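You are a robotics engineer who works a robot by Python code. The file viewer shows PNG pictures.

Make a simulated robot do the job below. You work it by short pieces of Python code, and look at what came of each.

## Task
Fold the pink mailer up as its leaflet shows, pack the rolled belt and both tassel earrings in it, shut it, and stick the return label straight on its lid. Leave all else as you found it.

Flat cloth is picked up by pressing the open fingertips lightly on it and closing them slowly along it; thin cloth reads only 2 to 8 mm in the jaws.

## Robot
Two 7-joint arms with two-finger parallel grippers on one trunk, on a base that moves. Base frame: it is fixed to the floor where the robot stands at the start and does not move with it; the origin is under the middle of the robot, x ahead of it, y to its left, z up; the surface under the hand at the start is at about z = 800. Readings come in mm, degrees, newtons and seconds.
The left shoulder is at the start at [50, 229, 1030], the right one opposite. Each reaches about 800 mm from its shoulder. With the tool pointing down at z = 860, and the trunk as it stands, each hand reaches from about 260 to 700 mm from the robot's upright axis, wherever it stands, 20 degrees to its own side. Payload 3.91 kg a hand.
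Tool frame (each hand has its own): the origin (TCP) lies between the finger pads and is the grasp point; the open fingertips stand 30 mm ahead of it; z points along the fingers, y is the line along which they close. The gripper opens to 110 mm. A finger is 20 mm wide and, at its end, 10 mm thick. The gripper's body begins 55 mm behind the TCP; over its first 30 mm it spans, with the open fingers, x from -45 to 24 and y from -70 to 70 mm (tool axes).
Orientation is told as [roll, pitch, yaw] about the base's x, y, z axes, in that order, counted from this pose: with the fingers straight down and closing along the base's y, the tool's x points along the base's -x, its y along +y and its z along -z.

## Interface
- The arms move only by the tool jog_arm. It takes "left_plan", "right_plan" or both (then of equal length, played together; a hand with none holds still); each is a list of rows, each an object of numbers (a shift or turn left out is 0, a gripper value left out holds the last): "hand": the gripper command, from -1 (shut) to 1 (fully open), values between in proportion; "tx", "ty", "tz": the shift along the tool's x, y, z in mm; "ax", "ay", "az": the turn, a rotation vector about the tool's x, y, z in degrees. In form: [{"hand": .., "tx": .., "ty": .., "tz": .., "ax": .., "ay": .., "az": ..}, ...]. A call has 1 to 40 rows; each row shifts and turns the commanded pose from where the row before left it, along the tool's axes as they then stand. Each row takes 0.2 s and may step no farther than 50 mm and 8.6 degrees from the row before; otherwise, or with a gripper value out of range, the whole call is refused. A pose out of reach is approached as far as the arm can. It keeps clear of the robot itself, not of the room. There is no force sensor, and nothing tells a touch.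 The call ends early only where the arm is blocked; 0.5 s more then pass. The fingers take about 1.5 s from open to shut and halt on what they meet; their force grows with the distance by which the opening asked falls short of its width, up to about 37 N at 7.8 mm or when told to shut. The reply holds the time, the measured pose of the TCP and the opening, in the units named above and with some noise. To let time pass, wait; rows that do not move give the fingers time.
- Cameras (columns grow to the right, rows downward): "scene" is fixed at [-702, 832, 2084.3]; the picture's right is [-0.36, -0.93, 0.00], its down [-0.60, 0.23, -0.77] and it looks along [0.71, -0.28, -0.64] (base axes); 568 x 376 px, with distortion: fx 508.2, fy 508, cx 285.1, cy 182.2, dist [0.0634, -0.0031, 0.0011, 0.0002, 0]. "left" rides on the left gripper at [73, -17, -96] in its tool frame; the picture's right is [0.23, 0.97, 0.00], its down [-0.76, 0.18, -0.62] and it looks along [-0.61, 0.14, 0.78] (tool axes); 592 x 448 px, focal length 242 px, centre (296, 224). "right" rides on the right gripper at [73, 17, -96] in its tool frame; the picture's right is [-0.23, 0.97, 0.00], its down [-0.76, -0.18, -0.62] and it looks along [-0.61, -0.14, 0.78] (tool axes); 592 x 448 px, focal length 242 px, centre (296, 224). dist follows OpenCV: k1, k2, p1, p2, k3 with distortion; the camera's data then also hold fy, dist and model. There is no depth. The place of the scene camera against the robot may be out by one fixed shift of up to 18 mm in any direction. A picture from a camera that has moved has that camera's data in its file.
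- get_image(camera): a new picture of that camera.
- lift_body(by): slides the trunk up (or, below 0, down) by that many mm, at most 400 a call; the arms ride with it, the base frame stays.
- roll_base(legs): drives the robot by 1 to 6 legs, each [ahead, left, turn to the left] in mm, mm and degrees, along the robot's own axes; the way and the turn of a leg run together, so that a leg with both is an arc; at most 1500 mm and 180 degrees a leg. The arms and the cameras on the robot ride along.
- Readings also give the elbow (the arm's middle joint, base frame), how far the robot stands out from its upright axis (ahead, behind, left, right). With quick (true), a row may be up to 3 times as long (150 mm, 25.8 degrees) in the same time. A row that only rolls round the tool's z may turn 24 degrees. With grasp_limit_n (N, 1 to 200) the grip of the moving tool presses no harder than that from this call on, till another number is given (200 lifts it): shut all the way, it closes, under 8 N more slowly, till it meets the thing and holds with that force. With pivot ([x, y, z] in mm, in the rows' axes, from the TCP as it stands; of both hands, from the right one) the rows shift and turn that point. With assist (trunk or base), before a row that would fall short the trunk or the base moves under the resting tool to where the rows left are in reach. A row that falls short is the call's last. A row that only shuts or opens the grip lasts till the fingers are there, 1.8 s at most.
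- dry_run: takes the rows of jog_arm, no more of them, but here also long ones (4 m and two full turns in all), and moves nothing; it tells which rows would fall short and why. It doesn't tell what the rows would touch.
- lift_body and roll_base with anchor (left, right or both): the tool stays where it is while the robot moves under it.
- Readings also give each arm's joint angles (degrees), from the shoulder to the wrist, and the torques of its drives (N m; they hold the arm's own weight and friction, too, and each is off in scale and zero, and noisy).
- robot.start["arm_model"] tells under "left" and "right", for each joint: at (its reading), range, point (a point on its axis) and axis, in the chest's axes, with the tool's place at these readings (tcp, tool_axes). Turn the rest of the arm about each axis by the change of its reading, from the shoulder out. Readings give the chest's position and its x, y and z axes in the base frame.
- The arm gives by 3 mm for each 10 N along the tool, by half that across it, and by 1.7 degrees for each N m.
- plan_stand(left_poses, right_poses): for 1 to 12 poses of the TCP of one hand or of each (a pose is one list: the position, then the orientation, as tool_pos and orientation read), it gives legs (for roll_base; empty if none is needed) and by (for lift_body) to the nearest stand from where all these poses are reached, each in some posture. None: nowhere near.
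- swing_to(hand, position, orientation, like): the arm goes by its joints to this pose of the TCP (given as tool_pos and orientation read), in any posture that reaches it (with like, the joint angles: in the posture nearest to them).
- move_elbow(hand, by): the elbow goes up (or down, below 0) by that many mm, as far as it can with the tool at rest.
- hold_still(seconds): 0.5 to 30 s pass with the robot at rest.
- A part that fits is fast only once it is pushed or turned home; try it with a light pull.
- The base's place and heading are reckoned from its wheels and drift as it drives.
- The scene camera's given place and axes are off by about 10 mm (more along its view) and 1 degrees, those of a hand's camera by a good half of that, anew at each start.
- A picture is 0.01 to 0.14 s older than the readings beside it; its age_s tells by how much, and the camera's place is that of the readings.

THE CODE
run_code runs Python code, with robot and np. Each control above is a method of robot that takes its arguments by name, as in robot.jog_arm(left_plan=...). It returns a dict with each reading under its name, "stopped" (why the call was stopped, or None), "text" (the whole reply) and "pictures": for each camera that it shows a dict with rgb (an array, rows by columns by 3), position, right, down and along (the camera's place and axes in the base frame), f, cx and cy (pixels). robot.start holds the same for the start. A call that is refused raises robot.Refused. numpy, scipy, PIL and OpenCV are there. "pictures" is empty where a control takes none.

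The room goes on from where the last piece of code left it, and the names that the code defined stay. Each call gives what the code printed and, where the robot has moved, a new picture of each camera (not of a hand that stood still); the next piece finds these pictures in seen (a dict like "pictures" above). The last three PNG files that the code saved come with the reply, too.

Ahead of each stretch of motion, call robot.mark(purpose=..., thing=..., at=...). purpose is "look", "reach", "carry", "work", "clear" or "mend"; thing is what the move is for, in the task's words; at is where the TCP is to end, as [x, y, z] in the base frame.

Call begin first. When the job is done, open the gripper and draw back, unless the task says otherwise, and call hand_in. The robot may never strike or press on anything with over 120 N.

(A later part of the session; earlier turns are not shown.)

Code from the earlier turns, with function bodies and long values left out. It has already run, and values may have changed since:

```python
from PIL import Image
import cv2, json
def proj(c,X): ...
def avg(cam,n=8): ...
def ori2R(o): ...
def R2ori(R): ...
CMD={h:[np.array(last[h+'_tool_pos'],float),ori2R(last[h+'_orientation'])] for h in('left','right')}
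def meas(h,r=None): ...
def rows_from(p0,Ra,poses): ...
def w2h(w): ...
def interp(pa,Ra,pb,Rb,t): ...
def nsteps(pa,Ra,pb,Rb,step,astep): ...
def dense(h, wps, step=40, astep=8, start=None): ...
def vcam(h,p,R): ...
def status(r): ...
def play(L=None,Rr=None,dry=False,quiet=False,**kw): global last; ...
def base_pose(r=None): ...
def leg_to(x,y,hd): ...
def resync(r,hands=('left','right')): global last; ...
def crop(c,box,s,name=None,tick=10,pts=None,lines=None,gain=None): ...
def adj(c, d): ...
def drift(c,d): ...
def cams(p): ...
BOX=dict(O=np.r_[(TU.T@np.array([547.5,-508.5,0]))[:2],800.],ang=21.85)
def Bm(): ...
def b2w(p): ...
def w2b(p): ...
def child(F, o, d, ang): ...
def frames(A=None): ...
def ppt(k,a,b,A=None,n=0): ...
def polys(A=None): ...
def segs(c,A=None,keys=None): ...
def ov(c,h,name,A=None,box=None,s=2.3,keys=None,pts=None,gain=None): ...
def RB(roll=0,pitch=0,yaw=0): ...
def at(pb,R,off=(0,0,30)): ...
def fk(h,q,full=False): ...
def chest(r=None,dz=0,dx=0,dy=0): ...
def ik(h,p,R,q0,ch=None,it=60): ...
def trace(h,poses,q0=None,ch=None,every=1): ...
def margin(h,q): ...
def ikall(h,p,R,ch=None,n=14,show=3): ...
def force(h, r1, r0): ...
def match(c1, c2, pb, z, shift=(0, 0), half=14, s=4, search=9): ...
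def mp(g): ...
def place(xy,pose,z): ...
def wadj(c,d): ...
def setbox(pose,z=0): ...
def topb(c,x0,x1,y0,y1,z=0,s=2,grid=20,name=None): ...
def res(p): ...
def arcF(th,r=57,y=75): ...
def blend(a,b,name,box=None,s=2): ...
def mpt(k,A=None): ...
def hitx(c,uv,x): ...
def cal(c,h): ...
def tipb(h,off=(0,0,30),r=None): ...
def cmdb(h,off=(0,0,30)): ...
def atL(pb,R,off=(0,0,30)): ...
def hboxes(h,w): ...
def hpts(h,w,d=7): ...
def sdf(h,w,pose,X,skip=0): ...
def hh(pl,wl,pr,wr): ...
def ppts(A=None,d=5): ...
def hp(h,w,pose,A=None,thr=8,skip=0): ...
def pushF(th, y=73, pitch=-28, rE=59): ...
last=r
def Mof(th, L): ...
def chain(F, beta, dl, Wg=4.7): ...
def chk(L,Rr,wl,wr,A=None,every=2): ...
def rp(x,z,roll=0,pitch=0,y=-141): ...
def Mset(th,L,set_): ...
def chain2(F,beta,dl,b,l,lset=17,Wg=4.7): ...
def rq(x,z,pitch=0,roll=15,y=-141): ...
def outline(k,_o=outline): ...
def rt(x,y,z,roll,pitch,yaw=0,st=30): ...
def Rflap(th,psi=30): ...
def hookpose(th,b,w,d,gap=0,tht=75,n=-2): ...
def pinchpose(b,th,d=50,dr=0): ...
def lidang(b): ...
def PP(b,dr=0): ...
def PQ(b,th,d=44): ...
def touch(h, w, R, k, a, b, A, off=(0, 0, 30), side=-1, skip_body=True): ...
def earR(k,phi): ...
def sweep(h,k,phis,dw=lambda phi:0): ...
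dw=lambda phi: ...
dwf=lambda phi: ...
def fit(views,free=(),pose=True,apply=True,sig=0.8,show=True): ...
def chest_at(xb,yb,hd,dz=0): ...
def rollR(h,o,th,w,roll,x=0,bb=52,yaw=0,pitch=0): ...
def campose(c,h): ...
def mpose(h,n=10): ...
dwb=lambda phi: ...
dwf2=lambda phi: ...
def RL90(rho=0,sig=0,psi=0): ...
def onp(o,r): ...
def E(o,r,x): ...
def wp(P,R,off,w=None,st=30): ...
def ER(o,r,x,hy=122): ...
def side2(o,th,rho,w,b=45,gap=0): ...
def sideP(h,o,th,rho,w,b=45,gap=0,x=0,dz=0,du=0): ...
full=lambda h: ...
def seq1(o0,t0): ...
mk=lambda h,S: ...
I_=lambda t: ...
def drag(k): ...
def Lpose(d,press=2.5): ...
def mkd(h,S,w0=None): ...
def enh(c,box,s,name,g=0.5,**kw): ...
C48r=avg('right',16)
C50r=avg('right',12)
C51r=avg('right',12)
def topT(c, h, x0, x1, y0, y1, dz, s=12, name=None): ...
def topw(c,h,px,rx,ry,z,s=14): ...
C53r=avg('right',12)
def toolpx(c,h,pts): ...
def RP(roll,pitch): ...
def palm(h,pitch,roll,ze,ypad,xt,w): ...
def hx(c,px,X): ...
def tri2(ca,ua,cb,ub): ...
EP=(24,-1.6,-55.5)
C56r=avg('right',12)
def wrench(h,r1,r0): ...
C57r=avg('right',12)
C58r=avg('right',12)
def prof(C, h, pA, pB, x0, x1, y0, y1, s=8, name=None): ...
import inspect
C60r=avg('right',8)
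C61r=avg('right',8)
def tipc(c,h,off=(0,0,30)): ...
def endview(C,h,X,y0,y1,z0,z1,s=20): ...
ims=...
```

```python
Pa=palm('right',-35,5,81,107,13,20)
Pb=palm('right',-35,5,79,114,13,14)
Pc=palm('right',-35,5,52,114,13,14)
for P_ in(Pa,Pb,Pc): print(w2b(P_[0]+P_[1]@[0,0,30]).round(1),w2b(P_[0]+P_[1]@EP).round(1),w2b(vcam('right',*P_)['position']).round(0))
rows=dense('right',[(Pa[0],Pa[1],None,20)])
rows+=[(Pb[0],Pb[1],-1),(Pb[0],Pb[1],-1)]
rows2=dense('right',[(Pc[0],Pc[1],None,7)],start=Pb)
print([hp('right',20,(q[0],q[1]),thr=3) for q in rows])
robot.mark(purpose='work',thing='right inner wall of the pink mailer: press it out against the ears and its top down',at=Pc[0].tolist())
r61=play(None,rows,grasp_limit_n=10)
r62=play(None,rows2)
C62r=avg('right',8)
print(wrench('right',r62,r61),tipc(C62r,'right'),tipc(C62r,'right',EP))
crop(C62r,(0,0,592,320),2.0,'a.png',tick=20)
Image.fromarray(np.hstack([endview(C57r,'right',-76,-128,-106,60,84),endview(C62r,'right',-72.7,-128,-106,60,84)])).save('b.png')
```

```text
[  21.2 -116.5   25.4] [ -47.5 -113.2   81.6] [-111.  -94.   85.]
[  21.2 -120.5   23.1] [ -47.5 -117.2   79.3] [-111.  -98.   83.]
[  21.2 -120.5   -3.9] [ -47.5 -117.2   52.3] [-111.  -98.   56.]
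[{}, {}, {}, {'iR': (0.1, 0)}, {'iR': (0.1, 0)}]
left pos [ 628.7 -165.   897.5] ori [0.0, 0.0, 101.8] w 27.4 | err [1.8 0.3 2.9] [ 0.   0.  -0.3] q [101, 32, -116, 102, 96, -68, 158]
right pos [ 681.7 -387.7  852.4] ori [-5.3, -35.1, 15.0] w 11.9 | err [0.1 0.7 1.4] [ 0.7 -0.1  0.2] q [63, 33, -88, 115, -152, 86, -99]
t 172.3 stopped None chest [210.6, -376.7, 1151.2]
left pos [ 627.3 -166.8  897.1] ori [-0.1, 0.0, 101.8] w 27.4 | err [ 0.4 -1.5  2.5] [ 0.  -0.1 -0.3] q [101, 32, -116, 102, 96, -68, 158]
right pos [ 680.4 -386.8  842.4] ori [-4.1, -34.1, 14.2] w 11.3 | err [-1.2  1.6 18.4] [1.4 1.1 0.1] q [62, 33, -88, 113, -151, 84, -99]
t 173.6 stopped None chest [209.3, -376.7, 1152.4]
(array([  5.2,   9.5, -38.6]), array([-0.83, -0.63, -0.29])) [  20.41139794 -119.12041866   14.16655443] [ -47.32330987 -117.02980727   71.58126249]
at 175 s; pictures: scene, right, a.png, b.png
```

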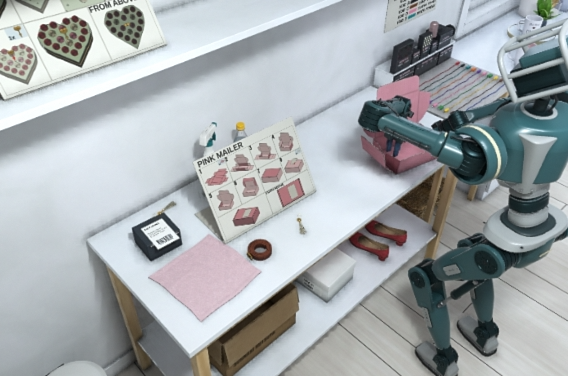

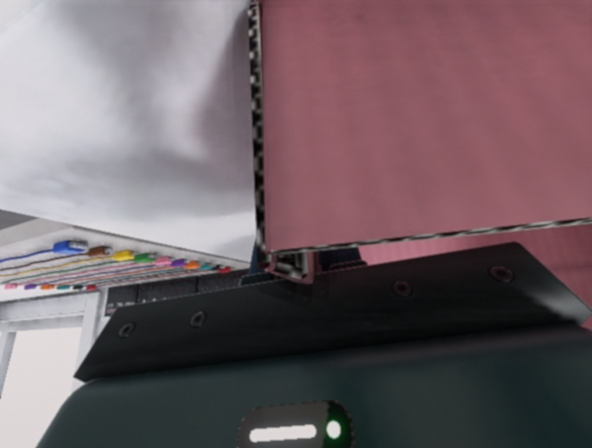

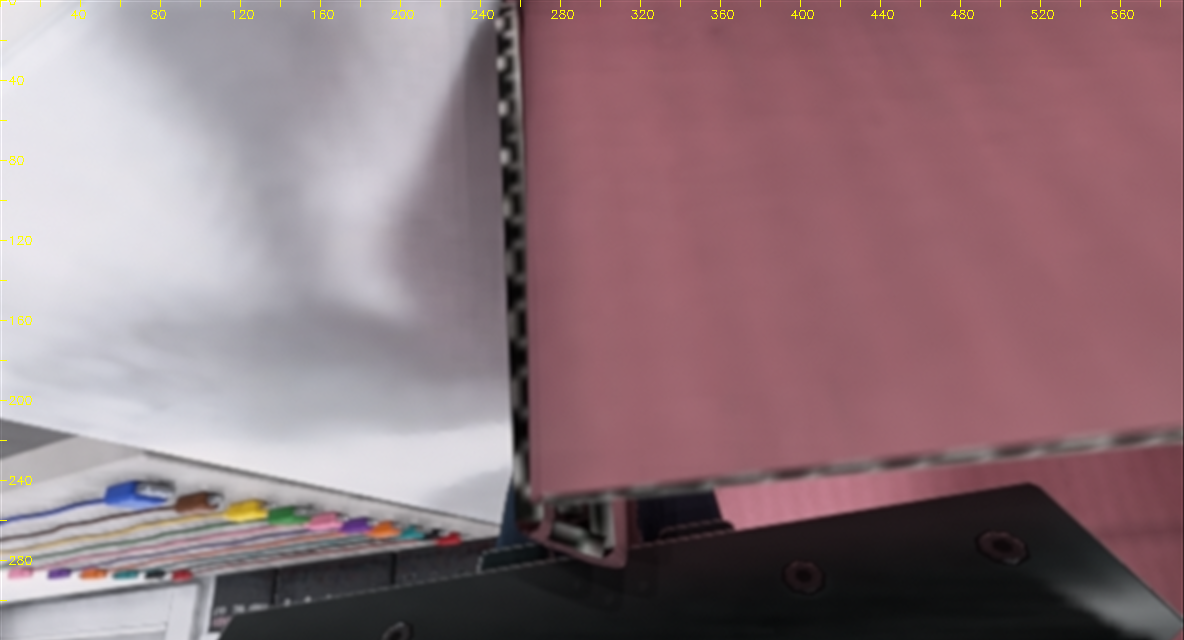

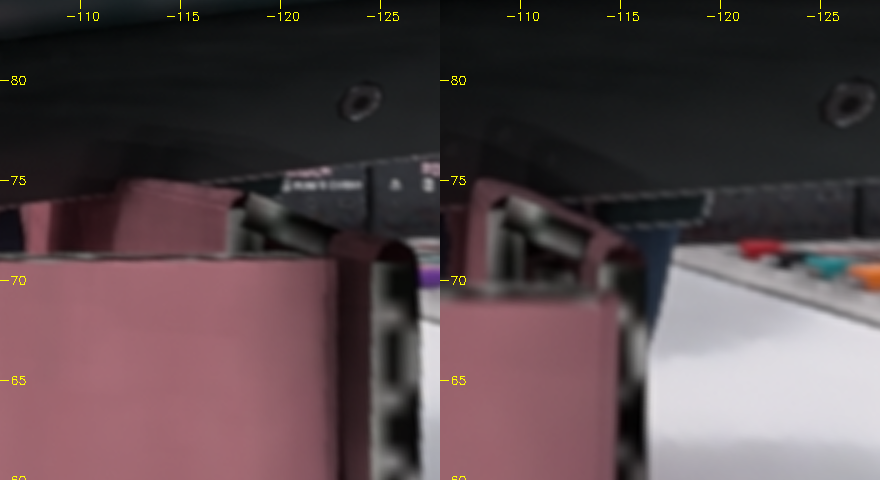

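```python
for i in range(1,63):
    for suf in ('','a','b'):
        r=globals().get('r%d%s'%(i,suf))
        if isinstance(r,dict) and 'right_gripper_width' in r: print(i,suf,r['left_gripper_width'],r['right_gripper_width'],end=' | ')
C62l=avg('left',8)
ov(C62l,'left','a.png')
def tb(C,h,x0,x1,y0,y1,z=0,s=12):
    c=cal(C,h); xs=np.arange(x1,x0,-1/s); ys=np.arange(y1,y0,-1/s); Yg,Xg=np.meshgrid(ys,xs)
    uv=proj(c,b2w(np.c_[Xg.ravel(),Yg.ravel(),np.full(Xg.size,z)])).reshape(*Yg.shape,2).astype(np.float32)
    im=cv2.remap(C['rgb'],uv[...,0],uv[...,1],cv2.INTER_CUBIC).astype(float)
    lo,hi=np.percentile(im,1),np.percentile(im,99.5); im=(np.clip((im-lo)/(hi-lo),0,1)**0.8*255).astype(np.uint8).copy()
    for y in range(int(np.ceil(y0/5)*5),int(y1),5):
        x=int((y1-y)*s); cv2.line(im,(x,0),(x,8),(255,255,0),1); cv2.putText(im,str(abs(y)),(x-12,20),0,0.4,(255,255,0),1)
    for xx in range(int(np.ceil(x0/10)*10),int(x1),10):
        y=int((x1-xx)*s); cv2.line(im,(0,y),(8,y),(255,255,0),1); cv2.putText(im,str(xx),(10,y+4),0,0.4,(255,255,0),1)
    return im
Image.fromarray(np.hstack([tb(C,'right',-85,0,-124,-99,0,10) for C in(C48r,C50r,C51r,C53r,C60r)])).save('b.png')
```

```text
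1  110.1 109.9 | 2  110.1 109.9 | 9  39.4 109.8 | 10  39.4 109.8 | 11  39.4 109.8 | 12  39.4 109.9 | 13  39.5 109.9 | 33  109.7 0.0 | 34  109.7 0.0 | 35  0.0 110.0 | 36  0.0 110.0 | 37  0.0 110.0 | 38  63.9 110.0 | 39  63.9 110.0 | 40  63.9 109.9 | 41  109.8 0.1 | 42  109.7 0.1 | 43  39.6 40.1 | 44  46.8 47.1 | 45  109.9 45.7 | 46  19.8 45.5 | 47  19.8 45.2 | 48  19.6 8.9 | 49  19.6 24.0 | 50  19.3 9.1 | 51  20.0 9.1 | 52  19.4 22.1 | 53  19.8 12.3 | 54  19.6 20.2 | 55  19.6 19.6 | 56  19.2 20.4 | 57  19.2 19.8 | 58  19.1 24.2 | 59  27.4 8.6 | 60  27.4 23.9 | 61  27.4 11.9 | 62  27.4 11.3 |
at 177 s; pictures: a.png, b.png
```

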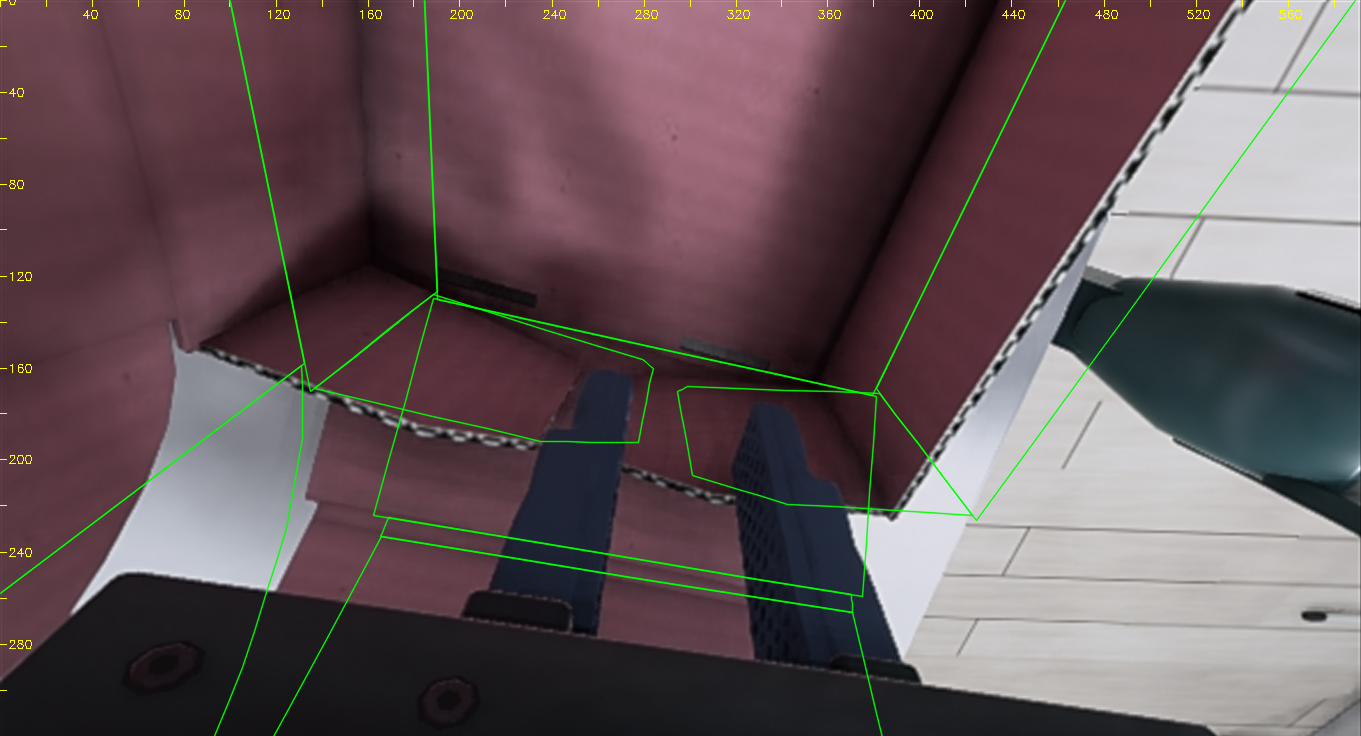

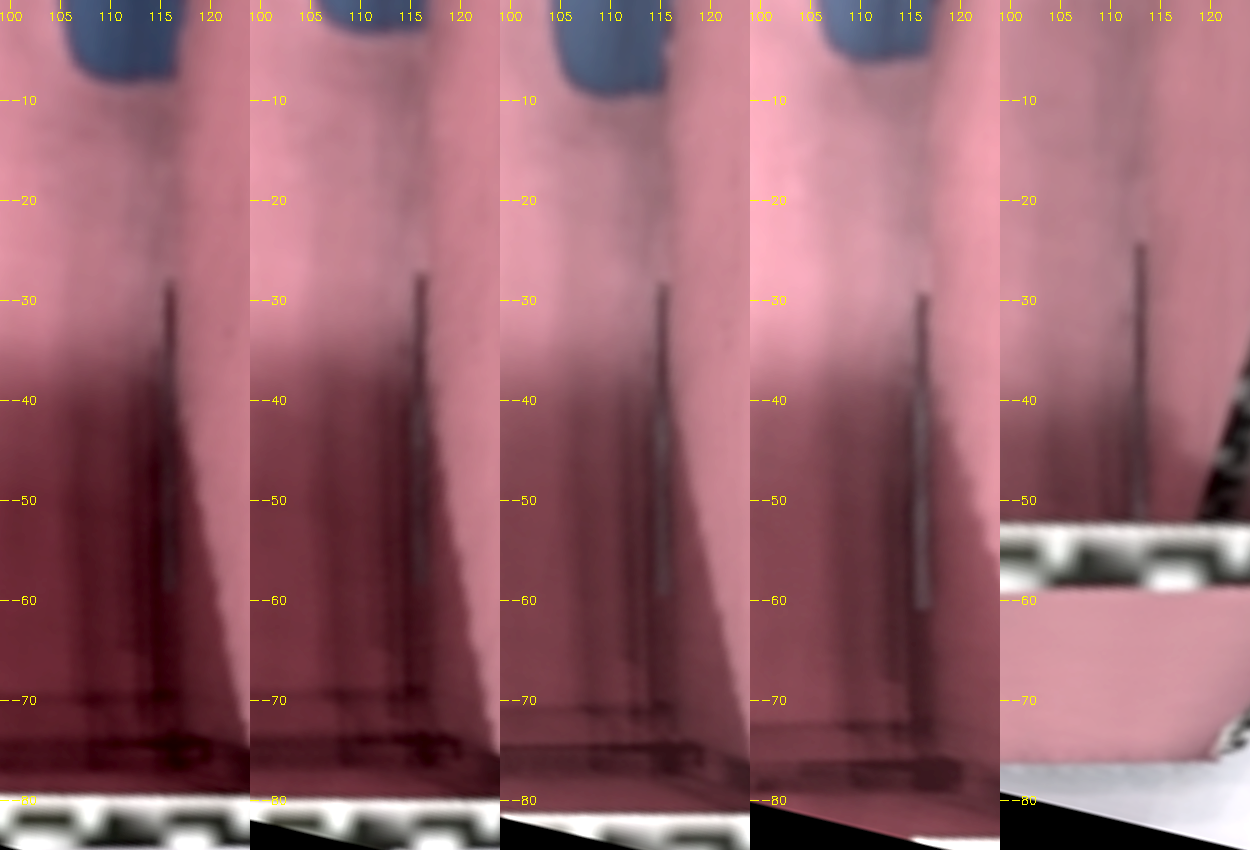

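```python
enh(C62l,(60,90,280,220),5.5,'a.png',g=0.6)
enh(C62l,(260,120,480,250),5.5,'b.png',g=0.6)
enh(C62r,(230,220,350,300),9,'c.png',g=0.6)
```

```text
at 177 s; pictures: a.png, b.png, c.png
```

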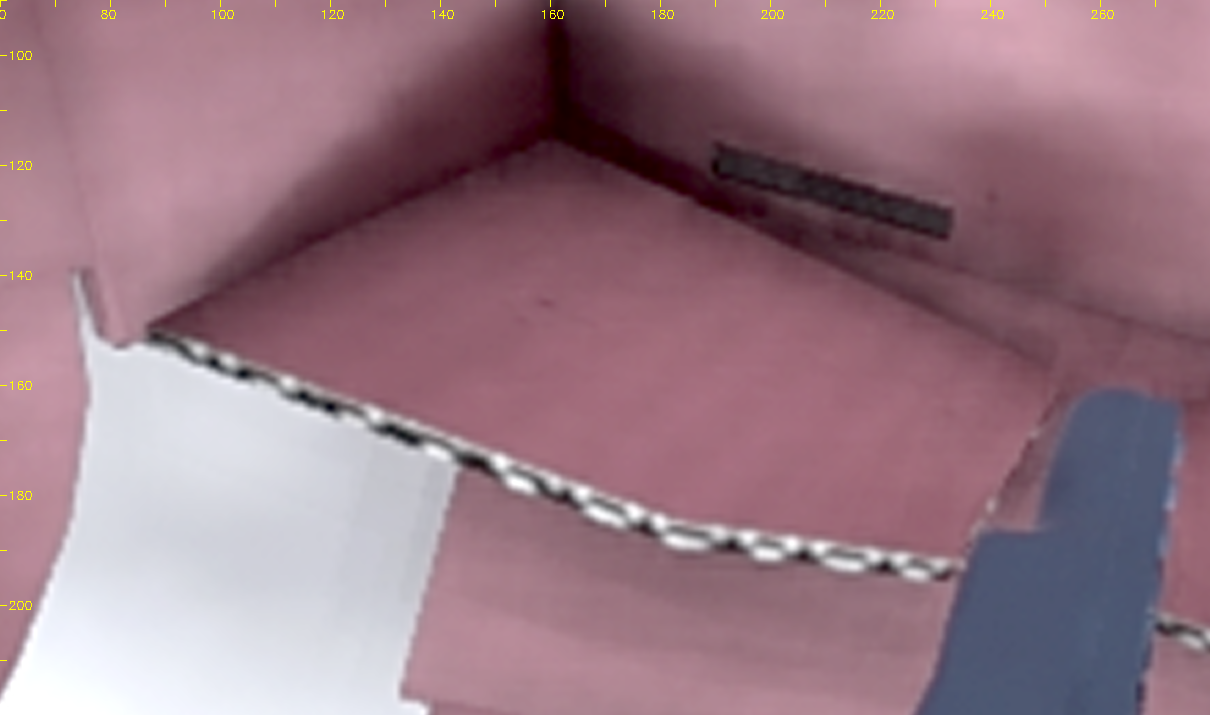

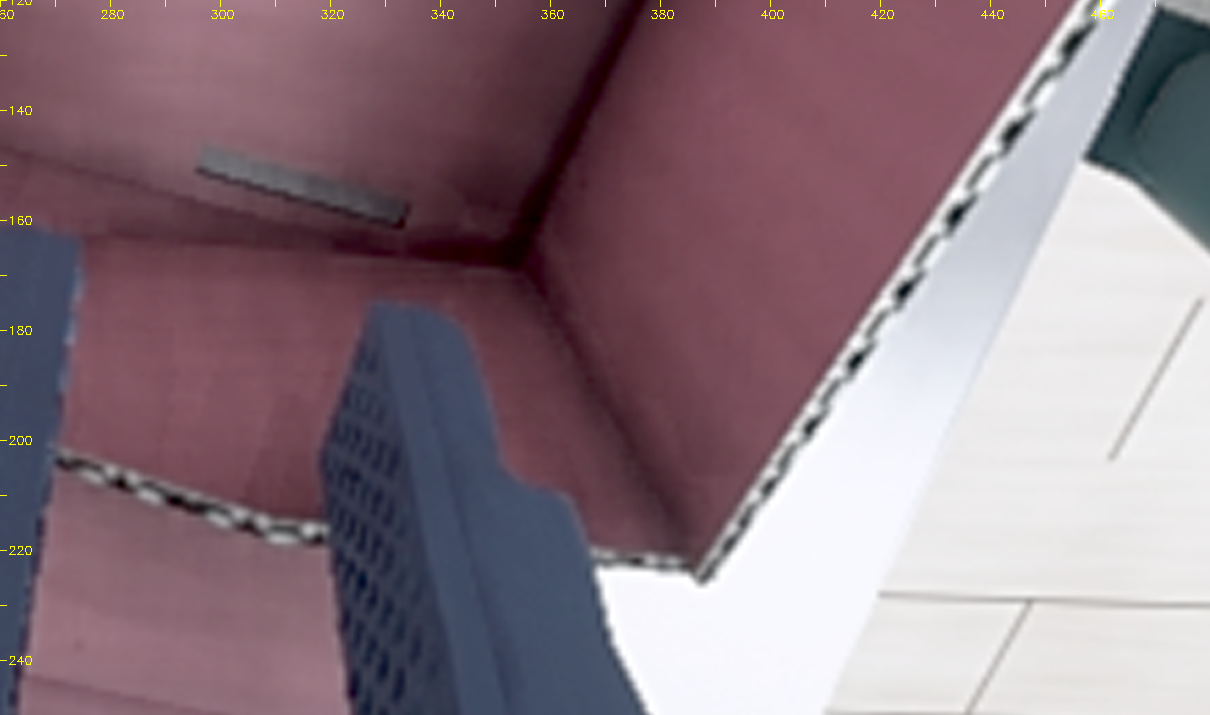

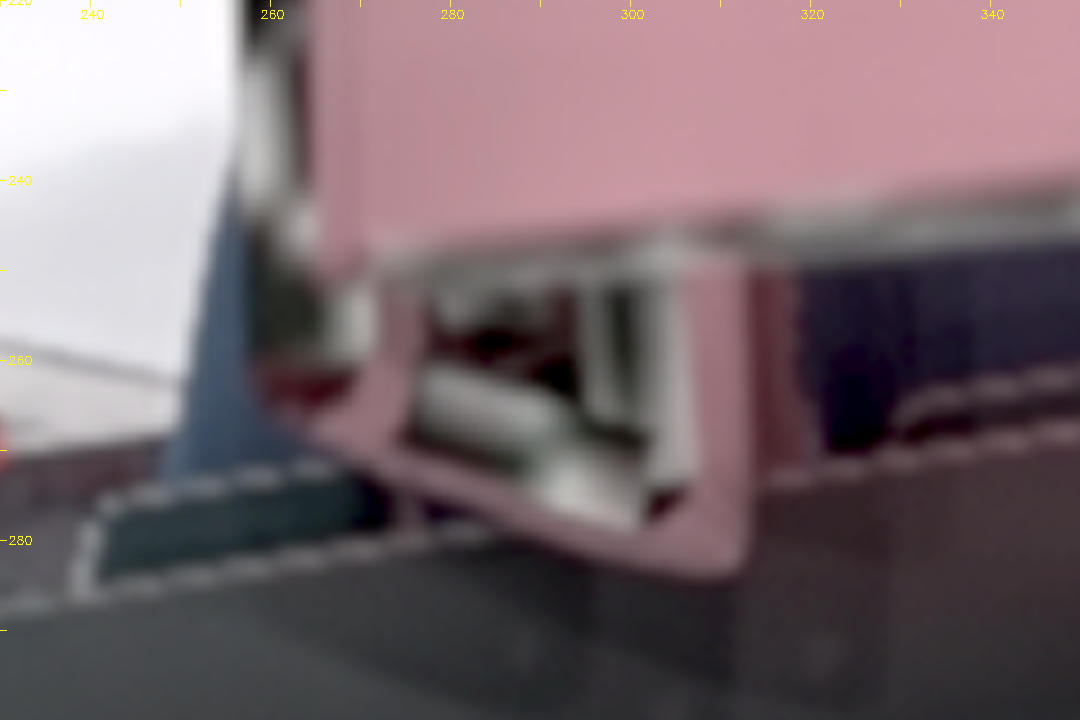

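```python
OL={'sLB2':(189.5,119),'sLB1':(232.5,131),'sLF2':(296.5,148.5),'sLF1':(334,158.5),('f',115.7,72,-1):(387.5,225),('b',115.7,71.7,-1):(82.5,153),
    ('line',('f',-50,72,-1),('f',100,72,-1)):[(411.5,191),(445,142),(535,4)],
    ('ebL',70,0,-1):(87.5,151),('ebL',54.2,72,-1):(232,194),('line',('base',-100,75.4),('base',100,75.4)):[(161.5,100),(157,20)]}
OR={('f',-115.7,72,-1):(265,248.5),('line',('f',-50,72,-1),('f',100,72,-1)):[(340,242.5),(450,232),(580,219)],('oR',-76.7,72.2,-1):(264.5,261),('line',('oR',-76.7,0,-1),('oR',-76.7,72,-1)):[(254,10),(257,120),(260,220)]}
BOXo=dict(BOX); 
fit([(C62l,'left',OL),(C62r,'right',OR)],free=('f','b','ebL','oR'),apply=True)
print(BOX, cmdb('right'),tipc(C62r,'right'),cmdb('left'))
ov(C62r,'right','a.png'); ov(C62l,'left','b.png')
C63r=avg('right',6)
enh(C63r,(230,220,350,300),9,'c.png',g=0.6)
```

```text
pose [13.7 -0.6 -3. ] +- [1.4 2.6 0.2] {'f': '84.8+-0.5', 'b': '84.7+-0.6', 'ebL': '82.0+-0.6', 'oR': '91.4+-0.2'} cam [[-0.5, -2.2, 2.2], [0.5, 2.2, 1.8]]
res [-0.  -1.9  1.8  1.5 -0.1  1.5 -0.2 -0.5 -0.3 -1.   0.1  0.5 -0.  -0.4 -1.3 -0.5 -0.8  1.4 -0.4  2.6  4.2  0.4 -0.5 -0.6  0.   1.9  1.5  1.1  2.4 -0.   1.3
  1.7 -0.3  0.6 -5.5 -2.1  2.   0.3 -0.  -0.1  0.  -0.  -0.1  0. ]
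{'O': array([ 667.19995833, -271.15983981,  803.38559049]), 'ang': np.float64(8.753096941826236)} [  13.70954792 -119.31603012   -3.85907386] [  12.85987504 -118.00554822   14.16655443] [-23.53897168 108.27784606  63.04041551]
at 177 s; pictures: a.png, b.png, c.png
```

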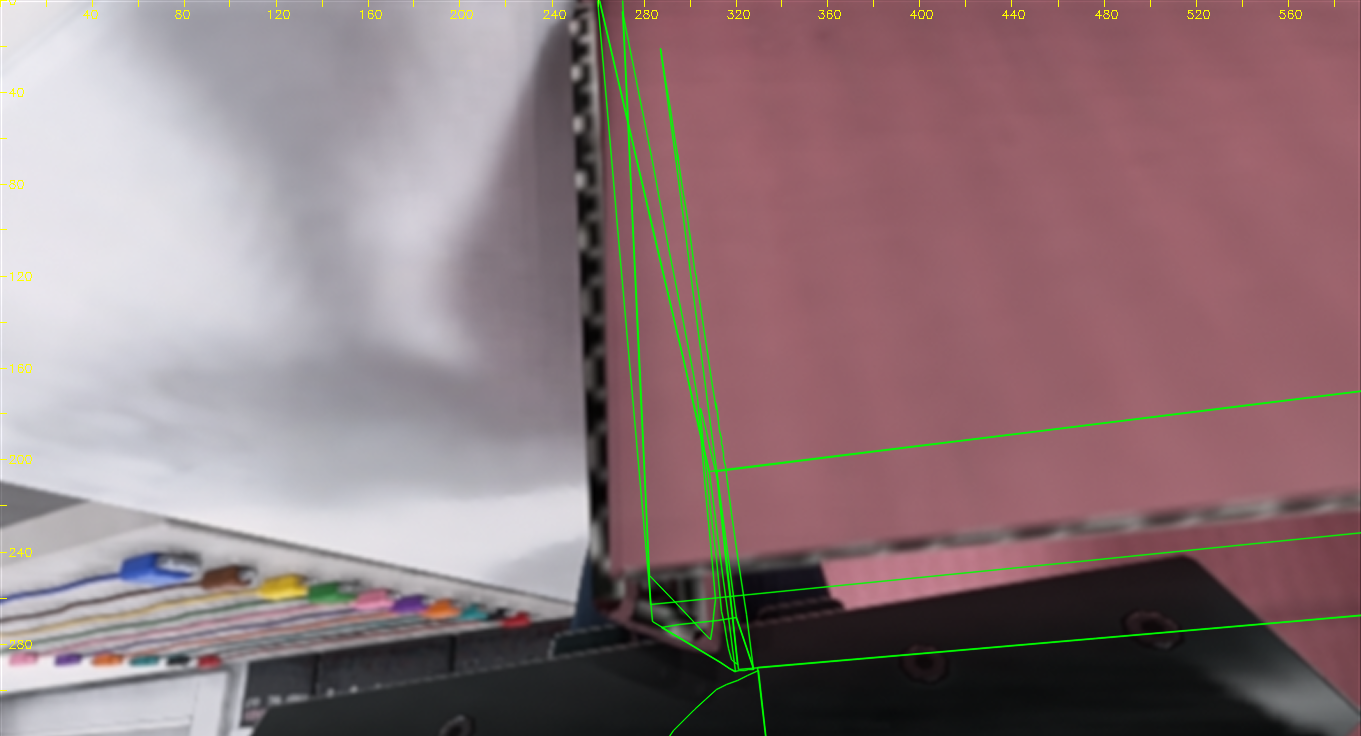

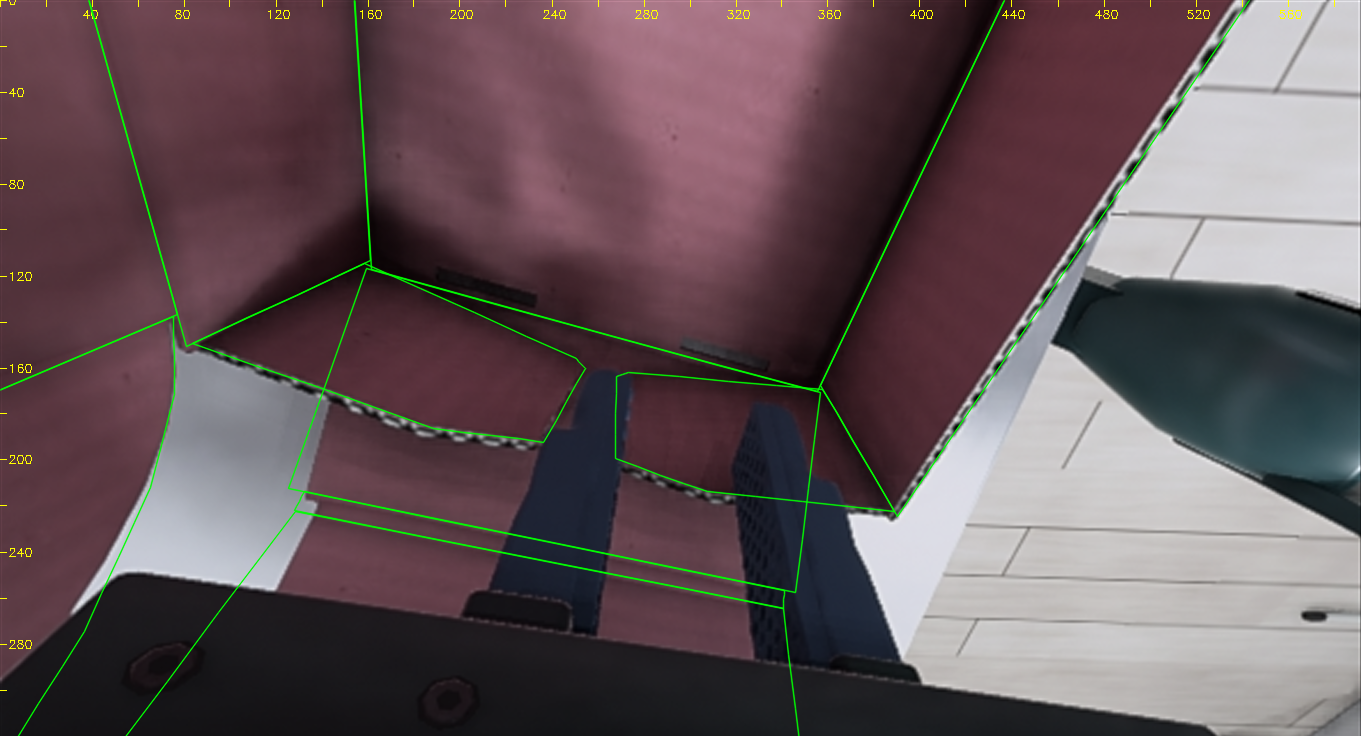

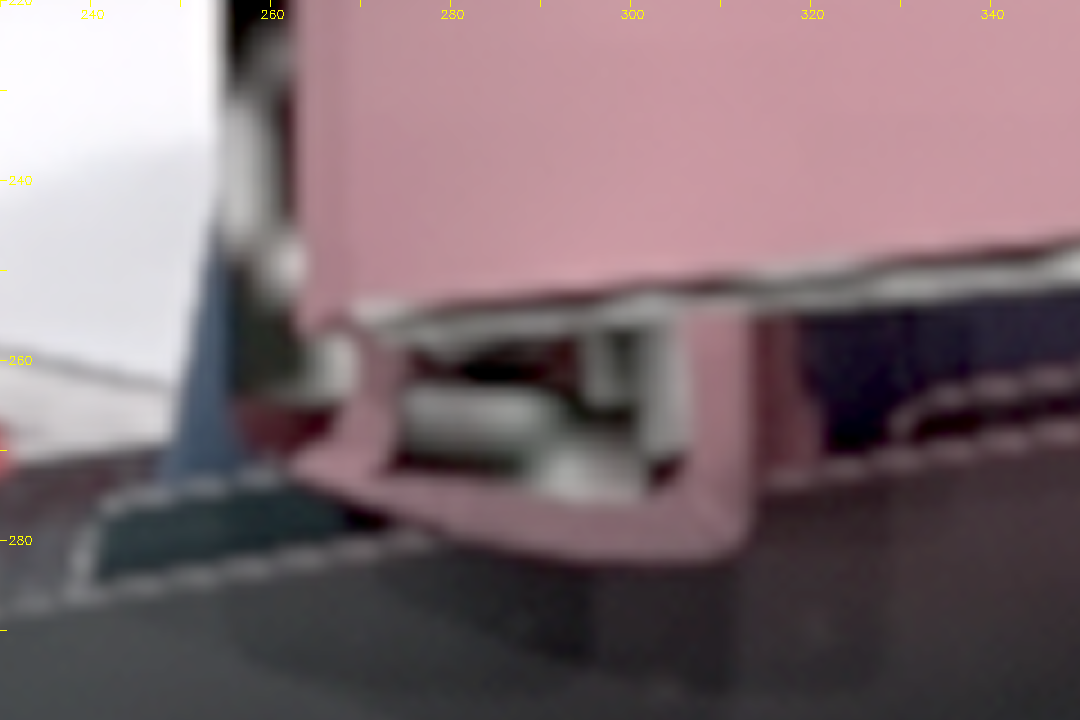

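```python
r63=robot.hold_still(seconds=2)
C64r=avg('right',6)
Image.fromarray(np.vstack([enh(C,(230,230,350,295),7,None,g=0.6) for C in(C63r,C64r)])).save('a.png')
print(r63['time_s'],r63['right_gripper_width'],[tipc(C,'right',EP).round(1) for C in(C62r,C63r,C64r)],wrench('right',r63,r61))
```

```text
179.0 11.4 [array([ -54.9, -119.5,   71.6]), array([ -55.6, -118. ,   69.7]), array([ -55.6, -117.9,   69.7])] (array([  1.8,   5.7, -33.8]), array([-0.36, -1.08,  0.06]))
at 179 s; pictures: scene, a.png
```

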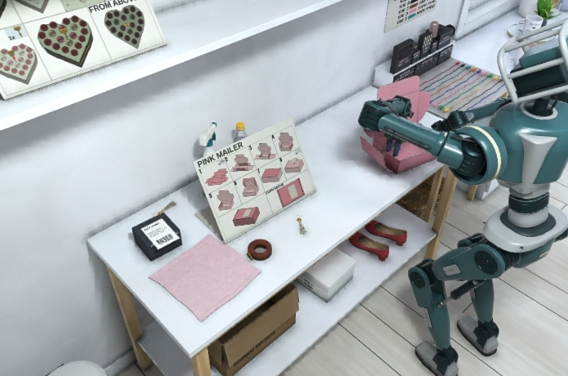

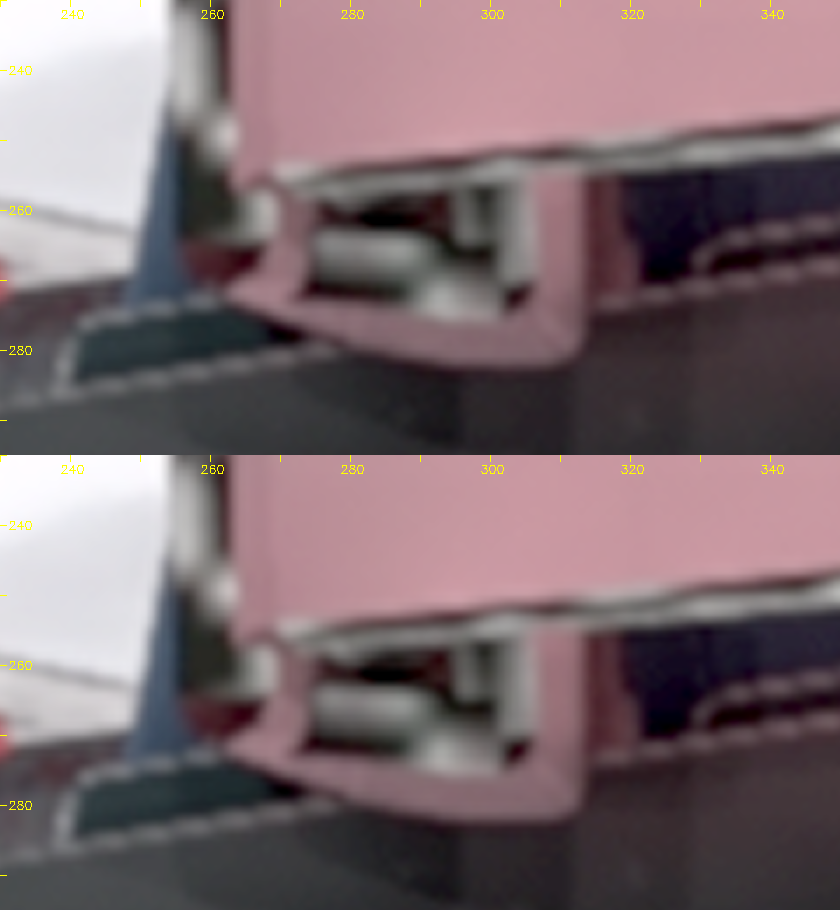

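```python
p0,R0=CMD['right']
Rn=RP(0,-18); pn=at([0,-117.5,22],Rn)
robot.mark(purpose='work',thing='right double wall of the pink mailer: lift off and check that the tabs hold',at=pn.tolist())
rows=[(p0+[0,0,10],R0,None),(p0+[0,0,20],R0,None),(p0+[0,0,26],R0,w2h(24))]
rows+=dense('right',[(pn,Rn,24,20)],start=rows[-1][:2])
r64=play(None,rows)
C65r=avg('right',6)
enh(C65r,(200,20,380,280),4,'a.png',g=0.7)
Image.fromarray(np.hstack([endview(C65r,'right',-72.7,-128,-106,56,84),tb(C65r,'right',-60,-4,-124,-94,0,10)])).save('b.png')
```

```text
left pos [ 628.3 -165.4  898. ] ori [-0.2, 0.1, 102.0] w 27.4 | err [ 1.4 -0.1  3.4] [34.8  6.  12.9] q [101, 32, -116, 102, 96, -68, 158]
right pos [ 656.9 -388.   857.7] ori [-11.7, -50.3, 27.9] w 23.5 | err [-4.7  4.3 14.4] [  0.8 -33.7  11.9] q [100, 17, -139, 124, -161, 76, -55]
t 180.9 stopped None chest [208.6, -376.5, 1152.7]
at 181 s; pictures: scene, right, a.png, b.png
```

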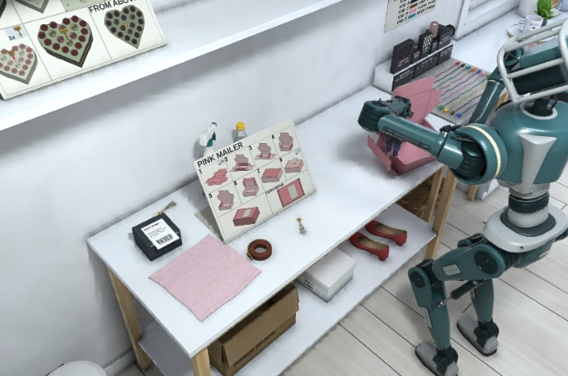

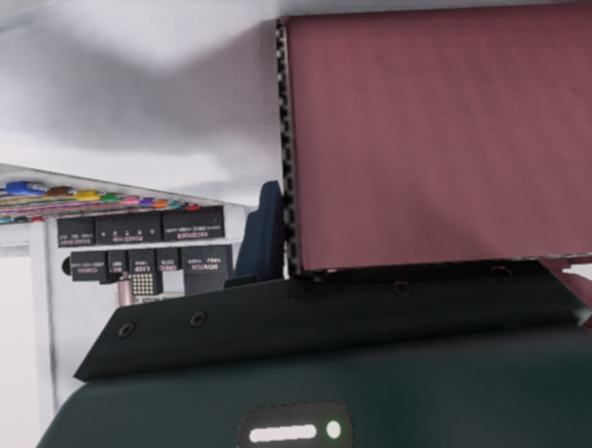

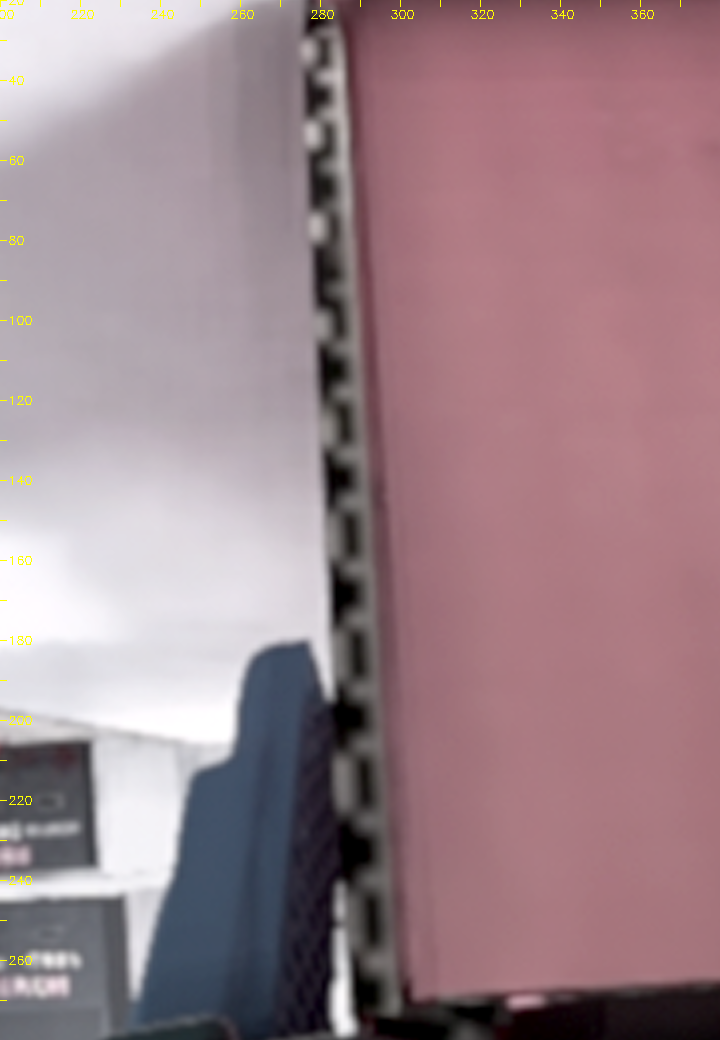

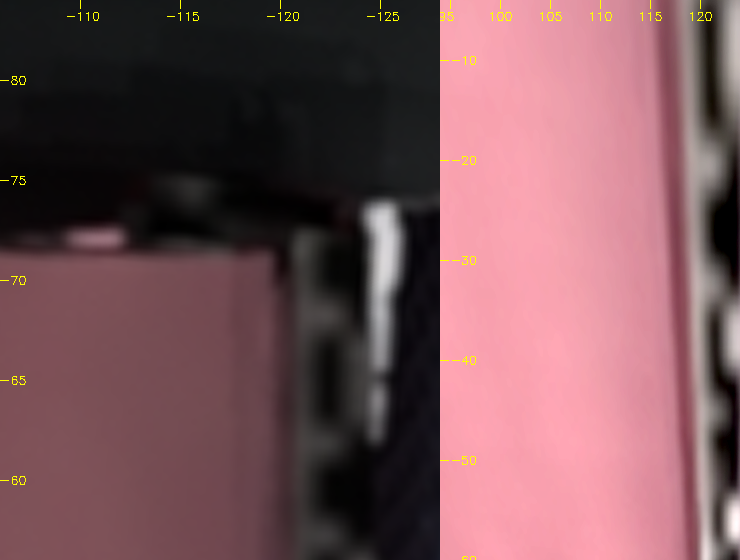

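```python
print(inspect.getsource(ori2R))
R0=np.diag([-1.,1,-1])
status(last)
import types,builtins
used=set()
def names(co):
    s=set(co.co_names)
    for c in co.co_consts:
        if isinstance(c,types.CodeType): s|=names(c)
    return s
for k,v in list(globals().items()):
    if isinstance(v,types.FunctionType) and v.__globals__ is globals(): used|=names(v.__code__)
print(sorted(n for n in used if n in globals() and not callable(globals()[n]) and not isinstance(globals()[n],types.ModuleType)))
print('cmd tip',cmdb('right'),'edge',cmdb('right',EP),'meas tip',tipc(C65r,'right'),'edge',tipc(C65r,'right',EP))
print(wrench('right',r64,r61))
C65l=avg('left',6); ov(C65l,'left','a.png'); ov(C65r,'right','b.png')
```

```text
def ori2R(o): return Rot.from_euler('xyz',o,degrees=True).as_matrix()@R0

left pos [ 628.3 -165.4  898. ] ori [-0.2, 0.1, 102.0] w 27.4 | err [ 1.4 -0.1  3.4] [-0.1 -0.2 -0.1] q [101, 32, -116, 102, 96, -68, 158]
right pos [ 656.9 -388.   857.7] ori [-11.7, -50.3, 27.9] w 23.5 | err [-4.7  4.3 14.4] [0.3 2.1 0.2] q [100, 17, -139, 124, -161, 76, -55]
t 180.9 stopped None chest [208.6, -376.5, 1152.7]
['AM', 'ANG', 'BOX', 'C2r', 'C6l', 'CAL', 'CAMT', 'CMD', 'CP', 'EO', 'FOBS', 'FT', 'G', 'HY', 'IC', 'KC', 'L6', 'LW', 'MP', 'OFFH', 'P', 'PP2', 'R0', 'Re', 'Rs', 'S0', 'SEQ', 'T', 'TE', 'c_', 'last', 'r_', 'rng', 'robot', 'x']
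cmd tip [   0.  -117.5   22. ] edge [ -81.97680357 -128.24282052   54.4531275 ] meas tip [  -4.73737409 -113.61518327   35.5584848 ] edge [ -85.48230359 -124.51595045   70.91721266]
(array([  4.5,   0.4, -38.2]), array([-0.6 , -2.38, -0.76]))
at 181 s; pictures: a.png, b.png
```

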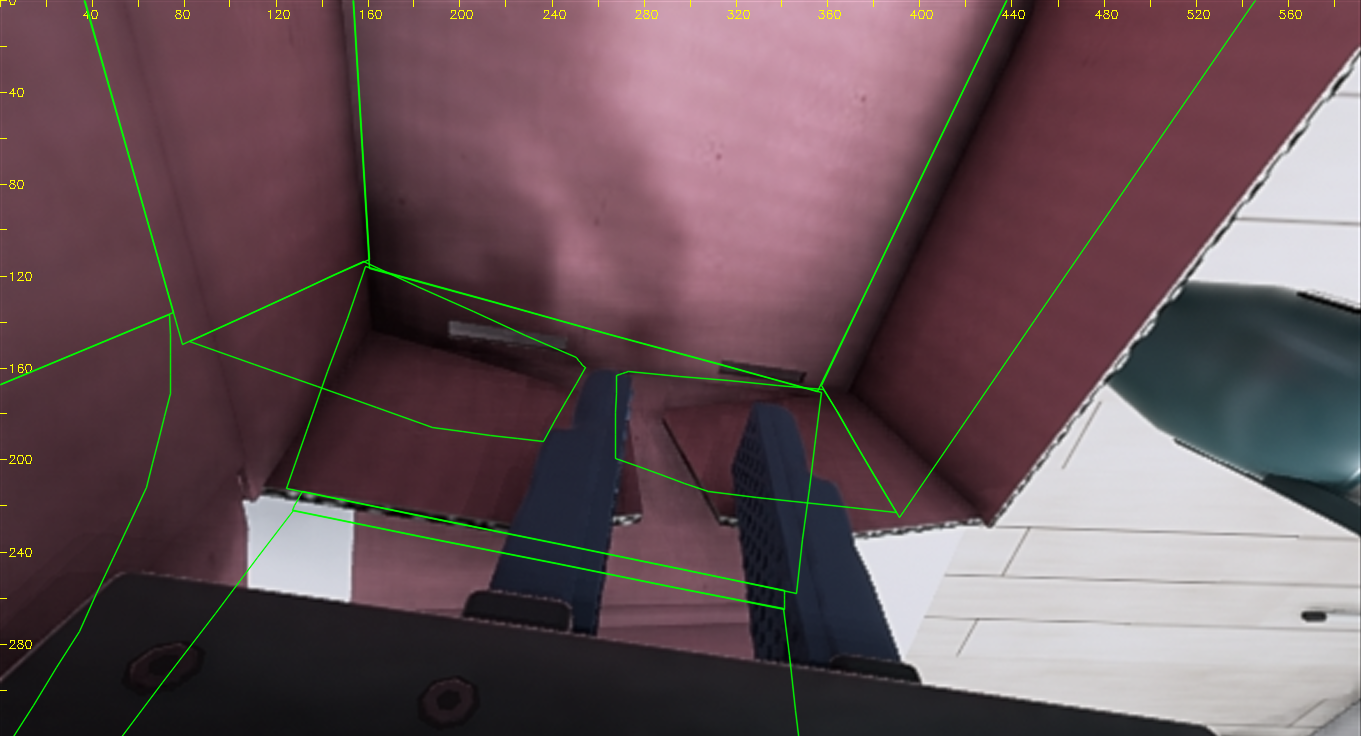

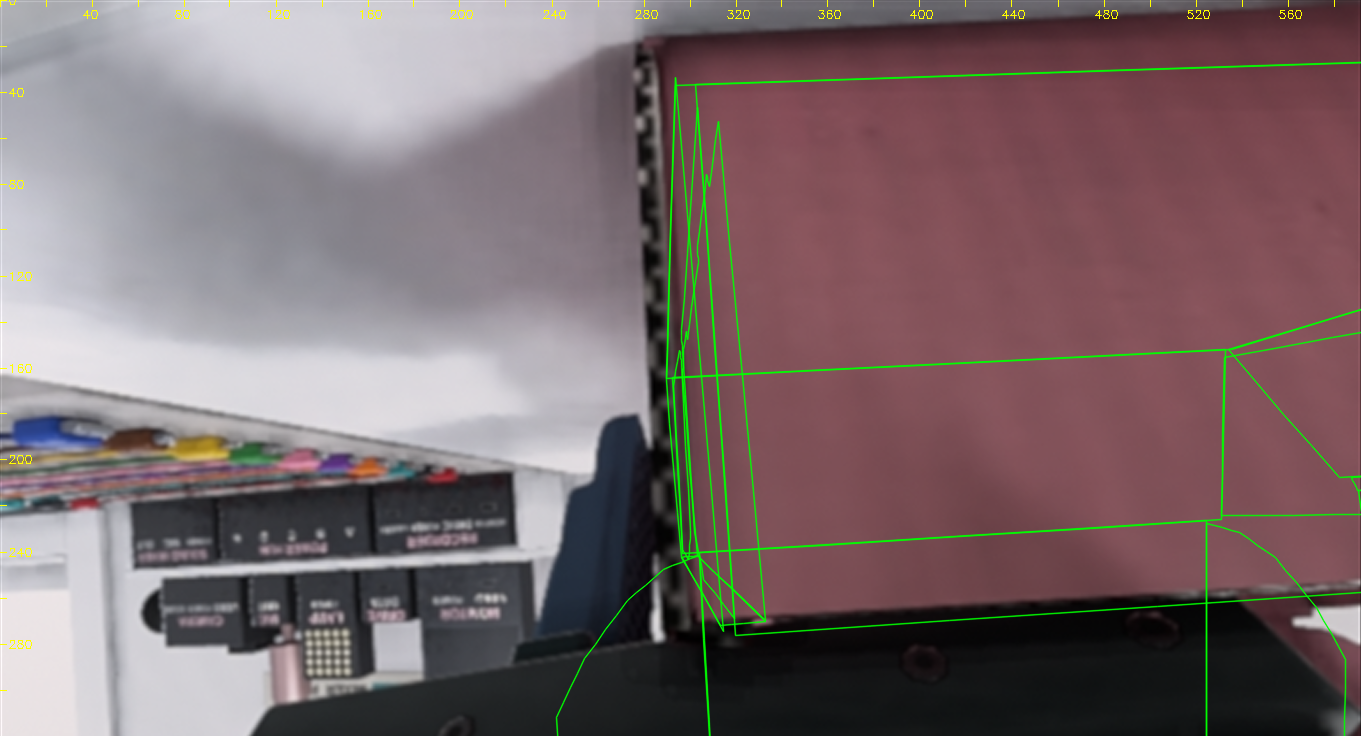

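```python
enh(C65l,(90,120,300,250),5.5,'a.png',g=0.6)
enh(C65l,(270,130,480,260),5.5,'b.png',g=0.6)
crop(C65r,(0,0,592,320),2.0,'c.png',tick=20)
```

```text
at 181 s; pictures: a.png, b.png, c.png
```

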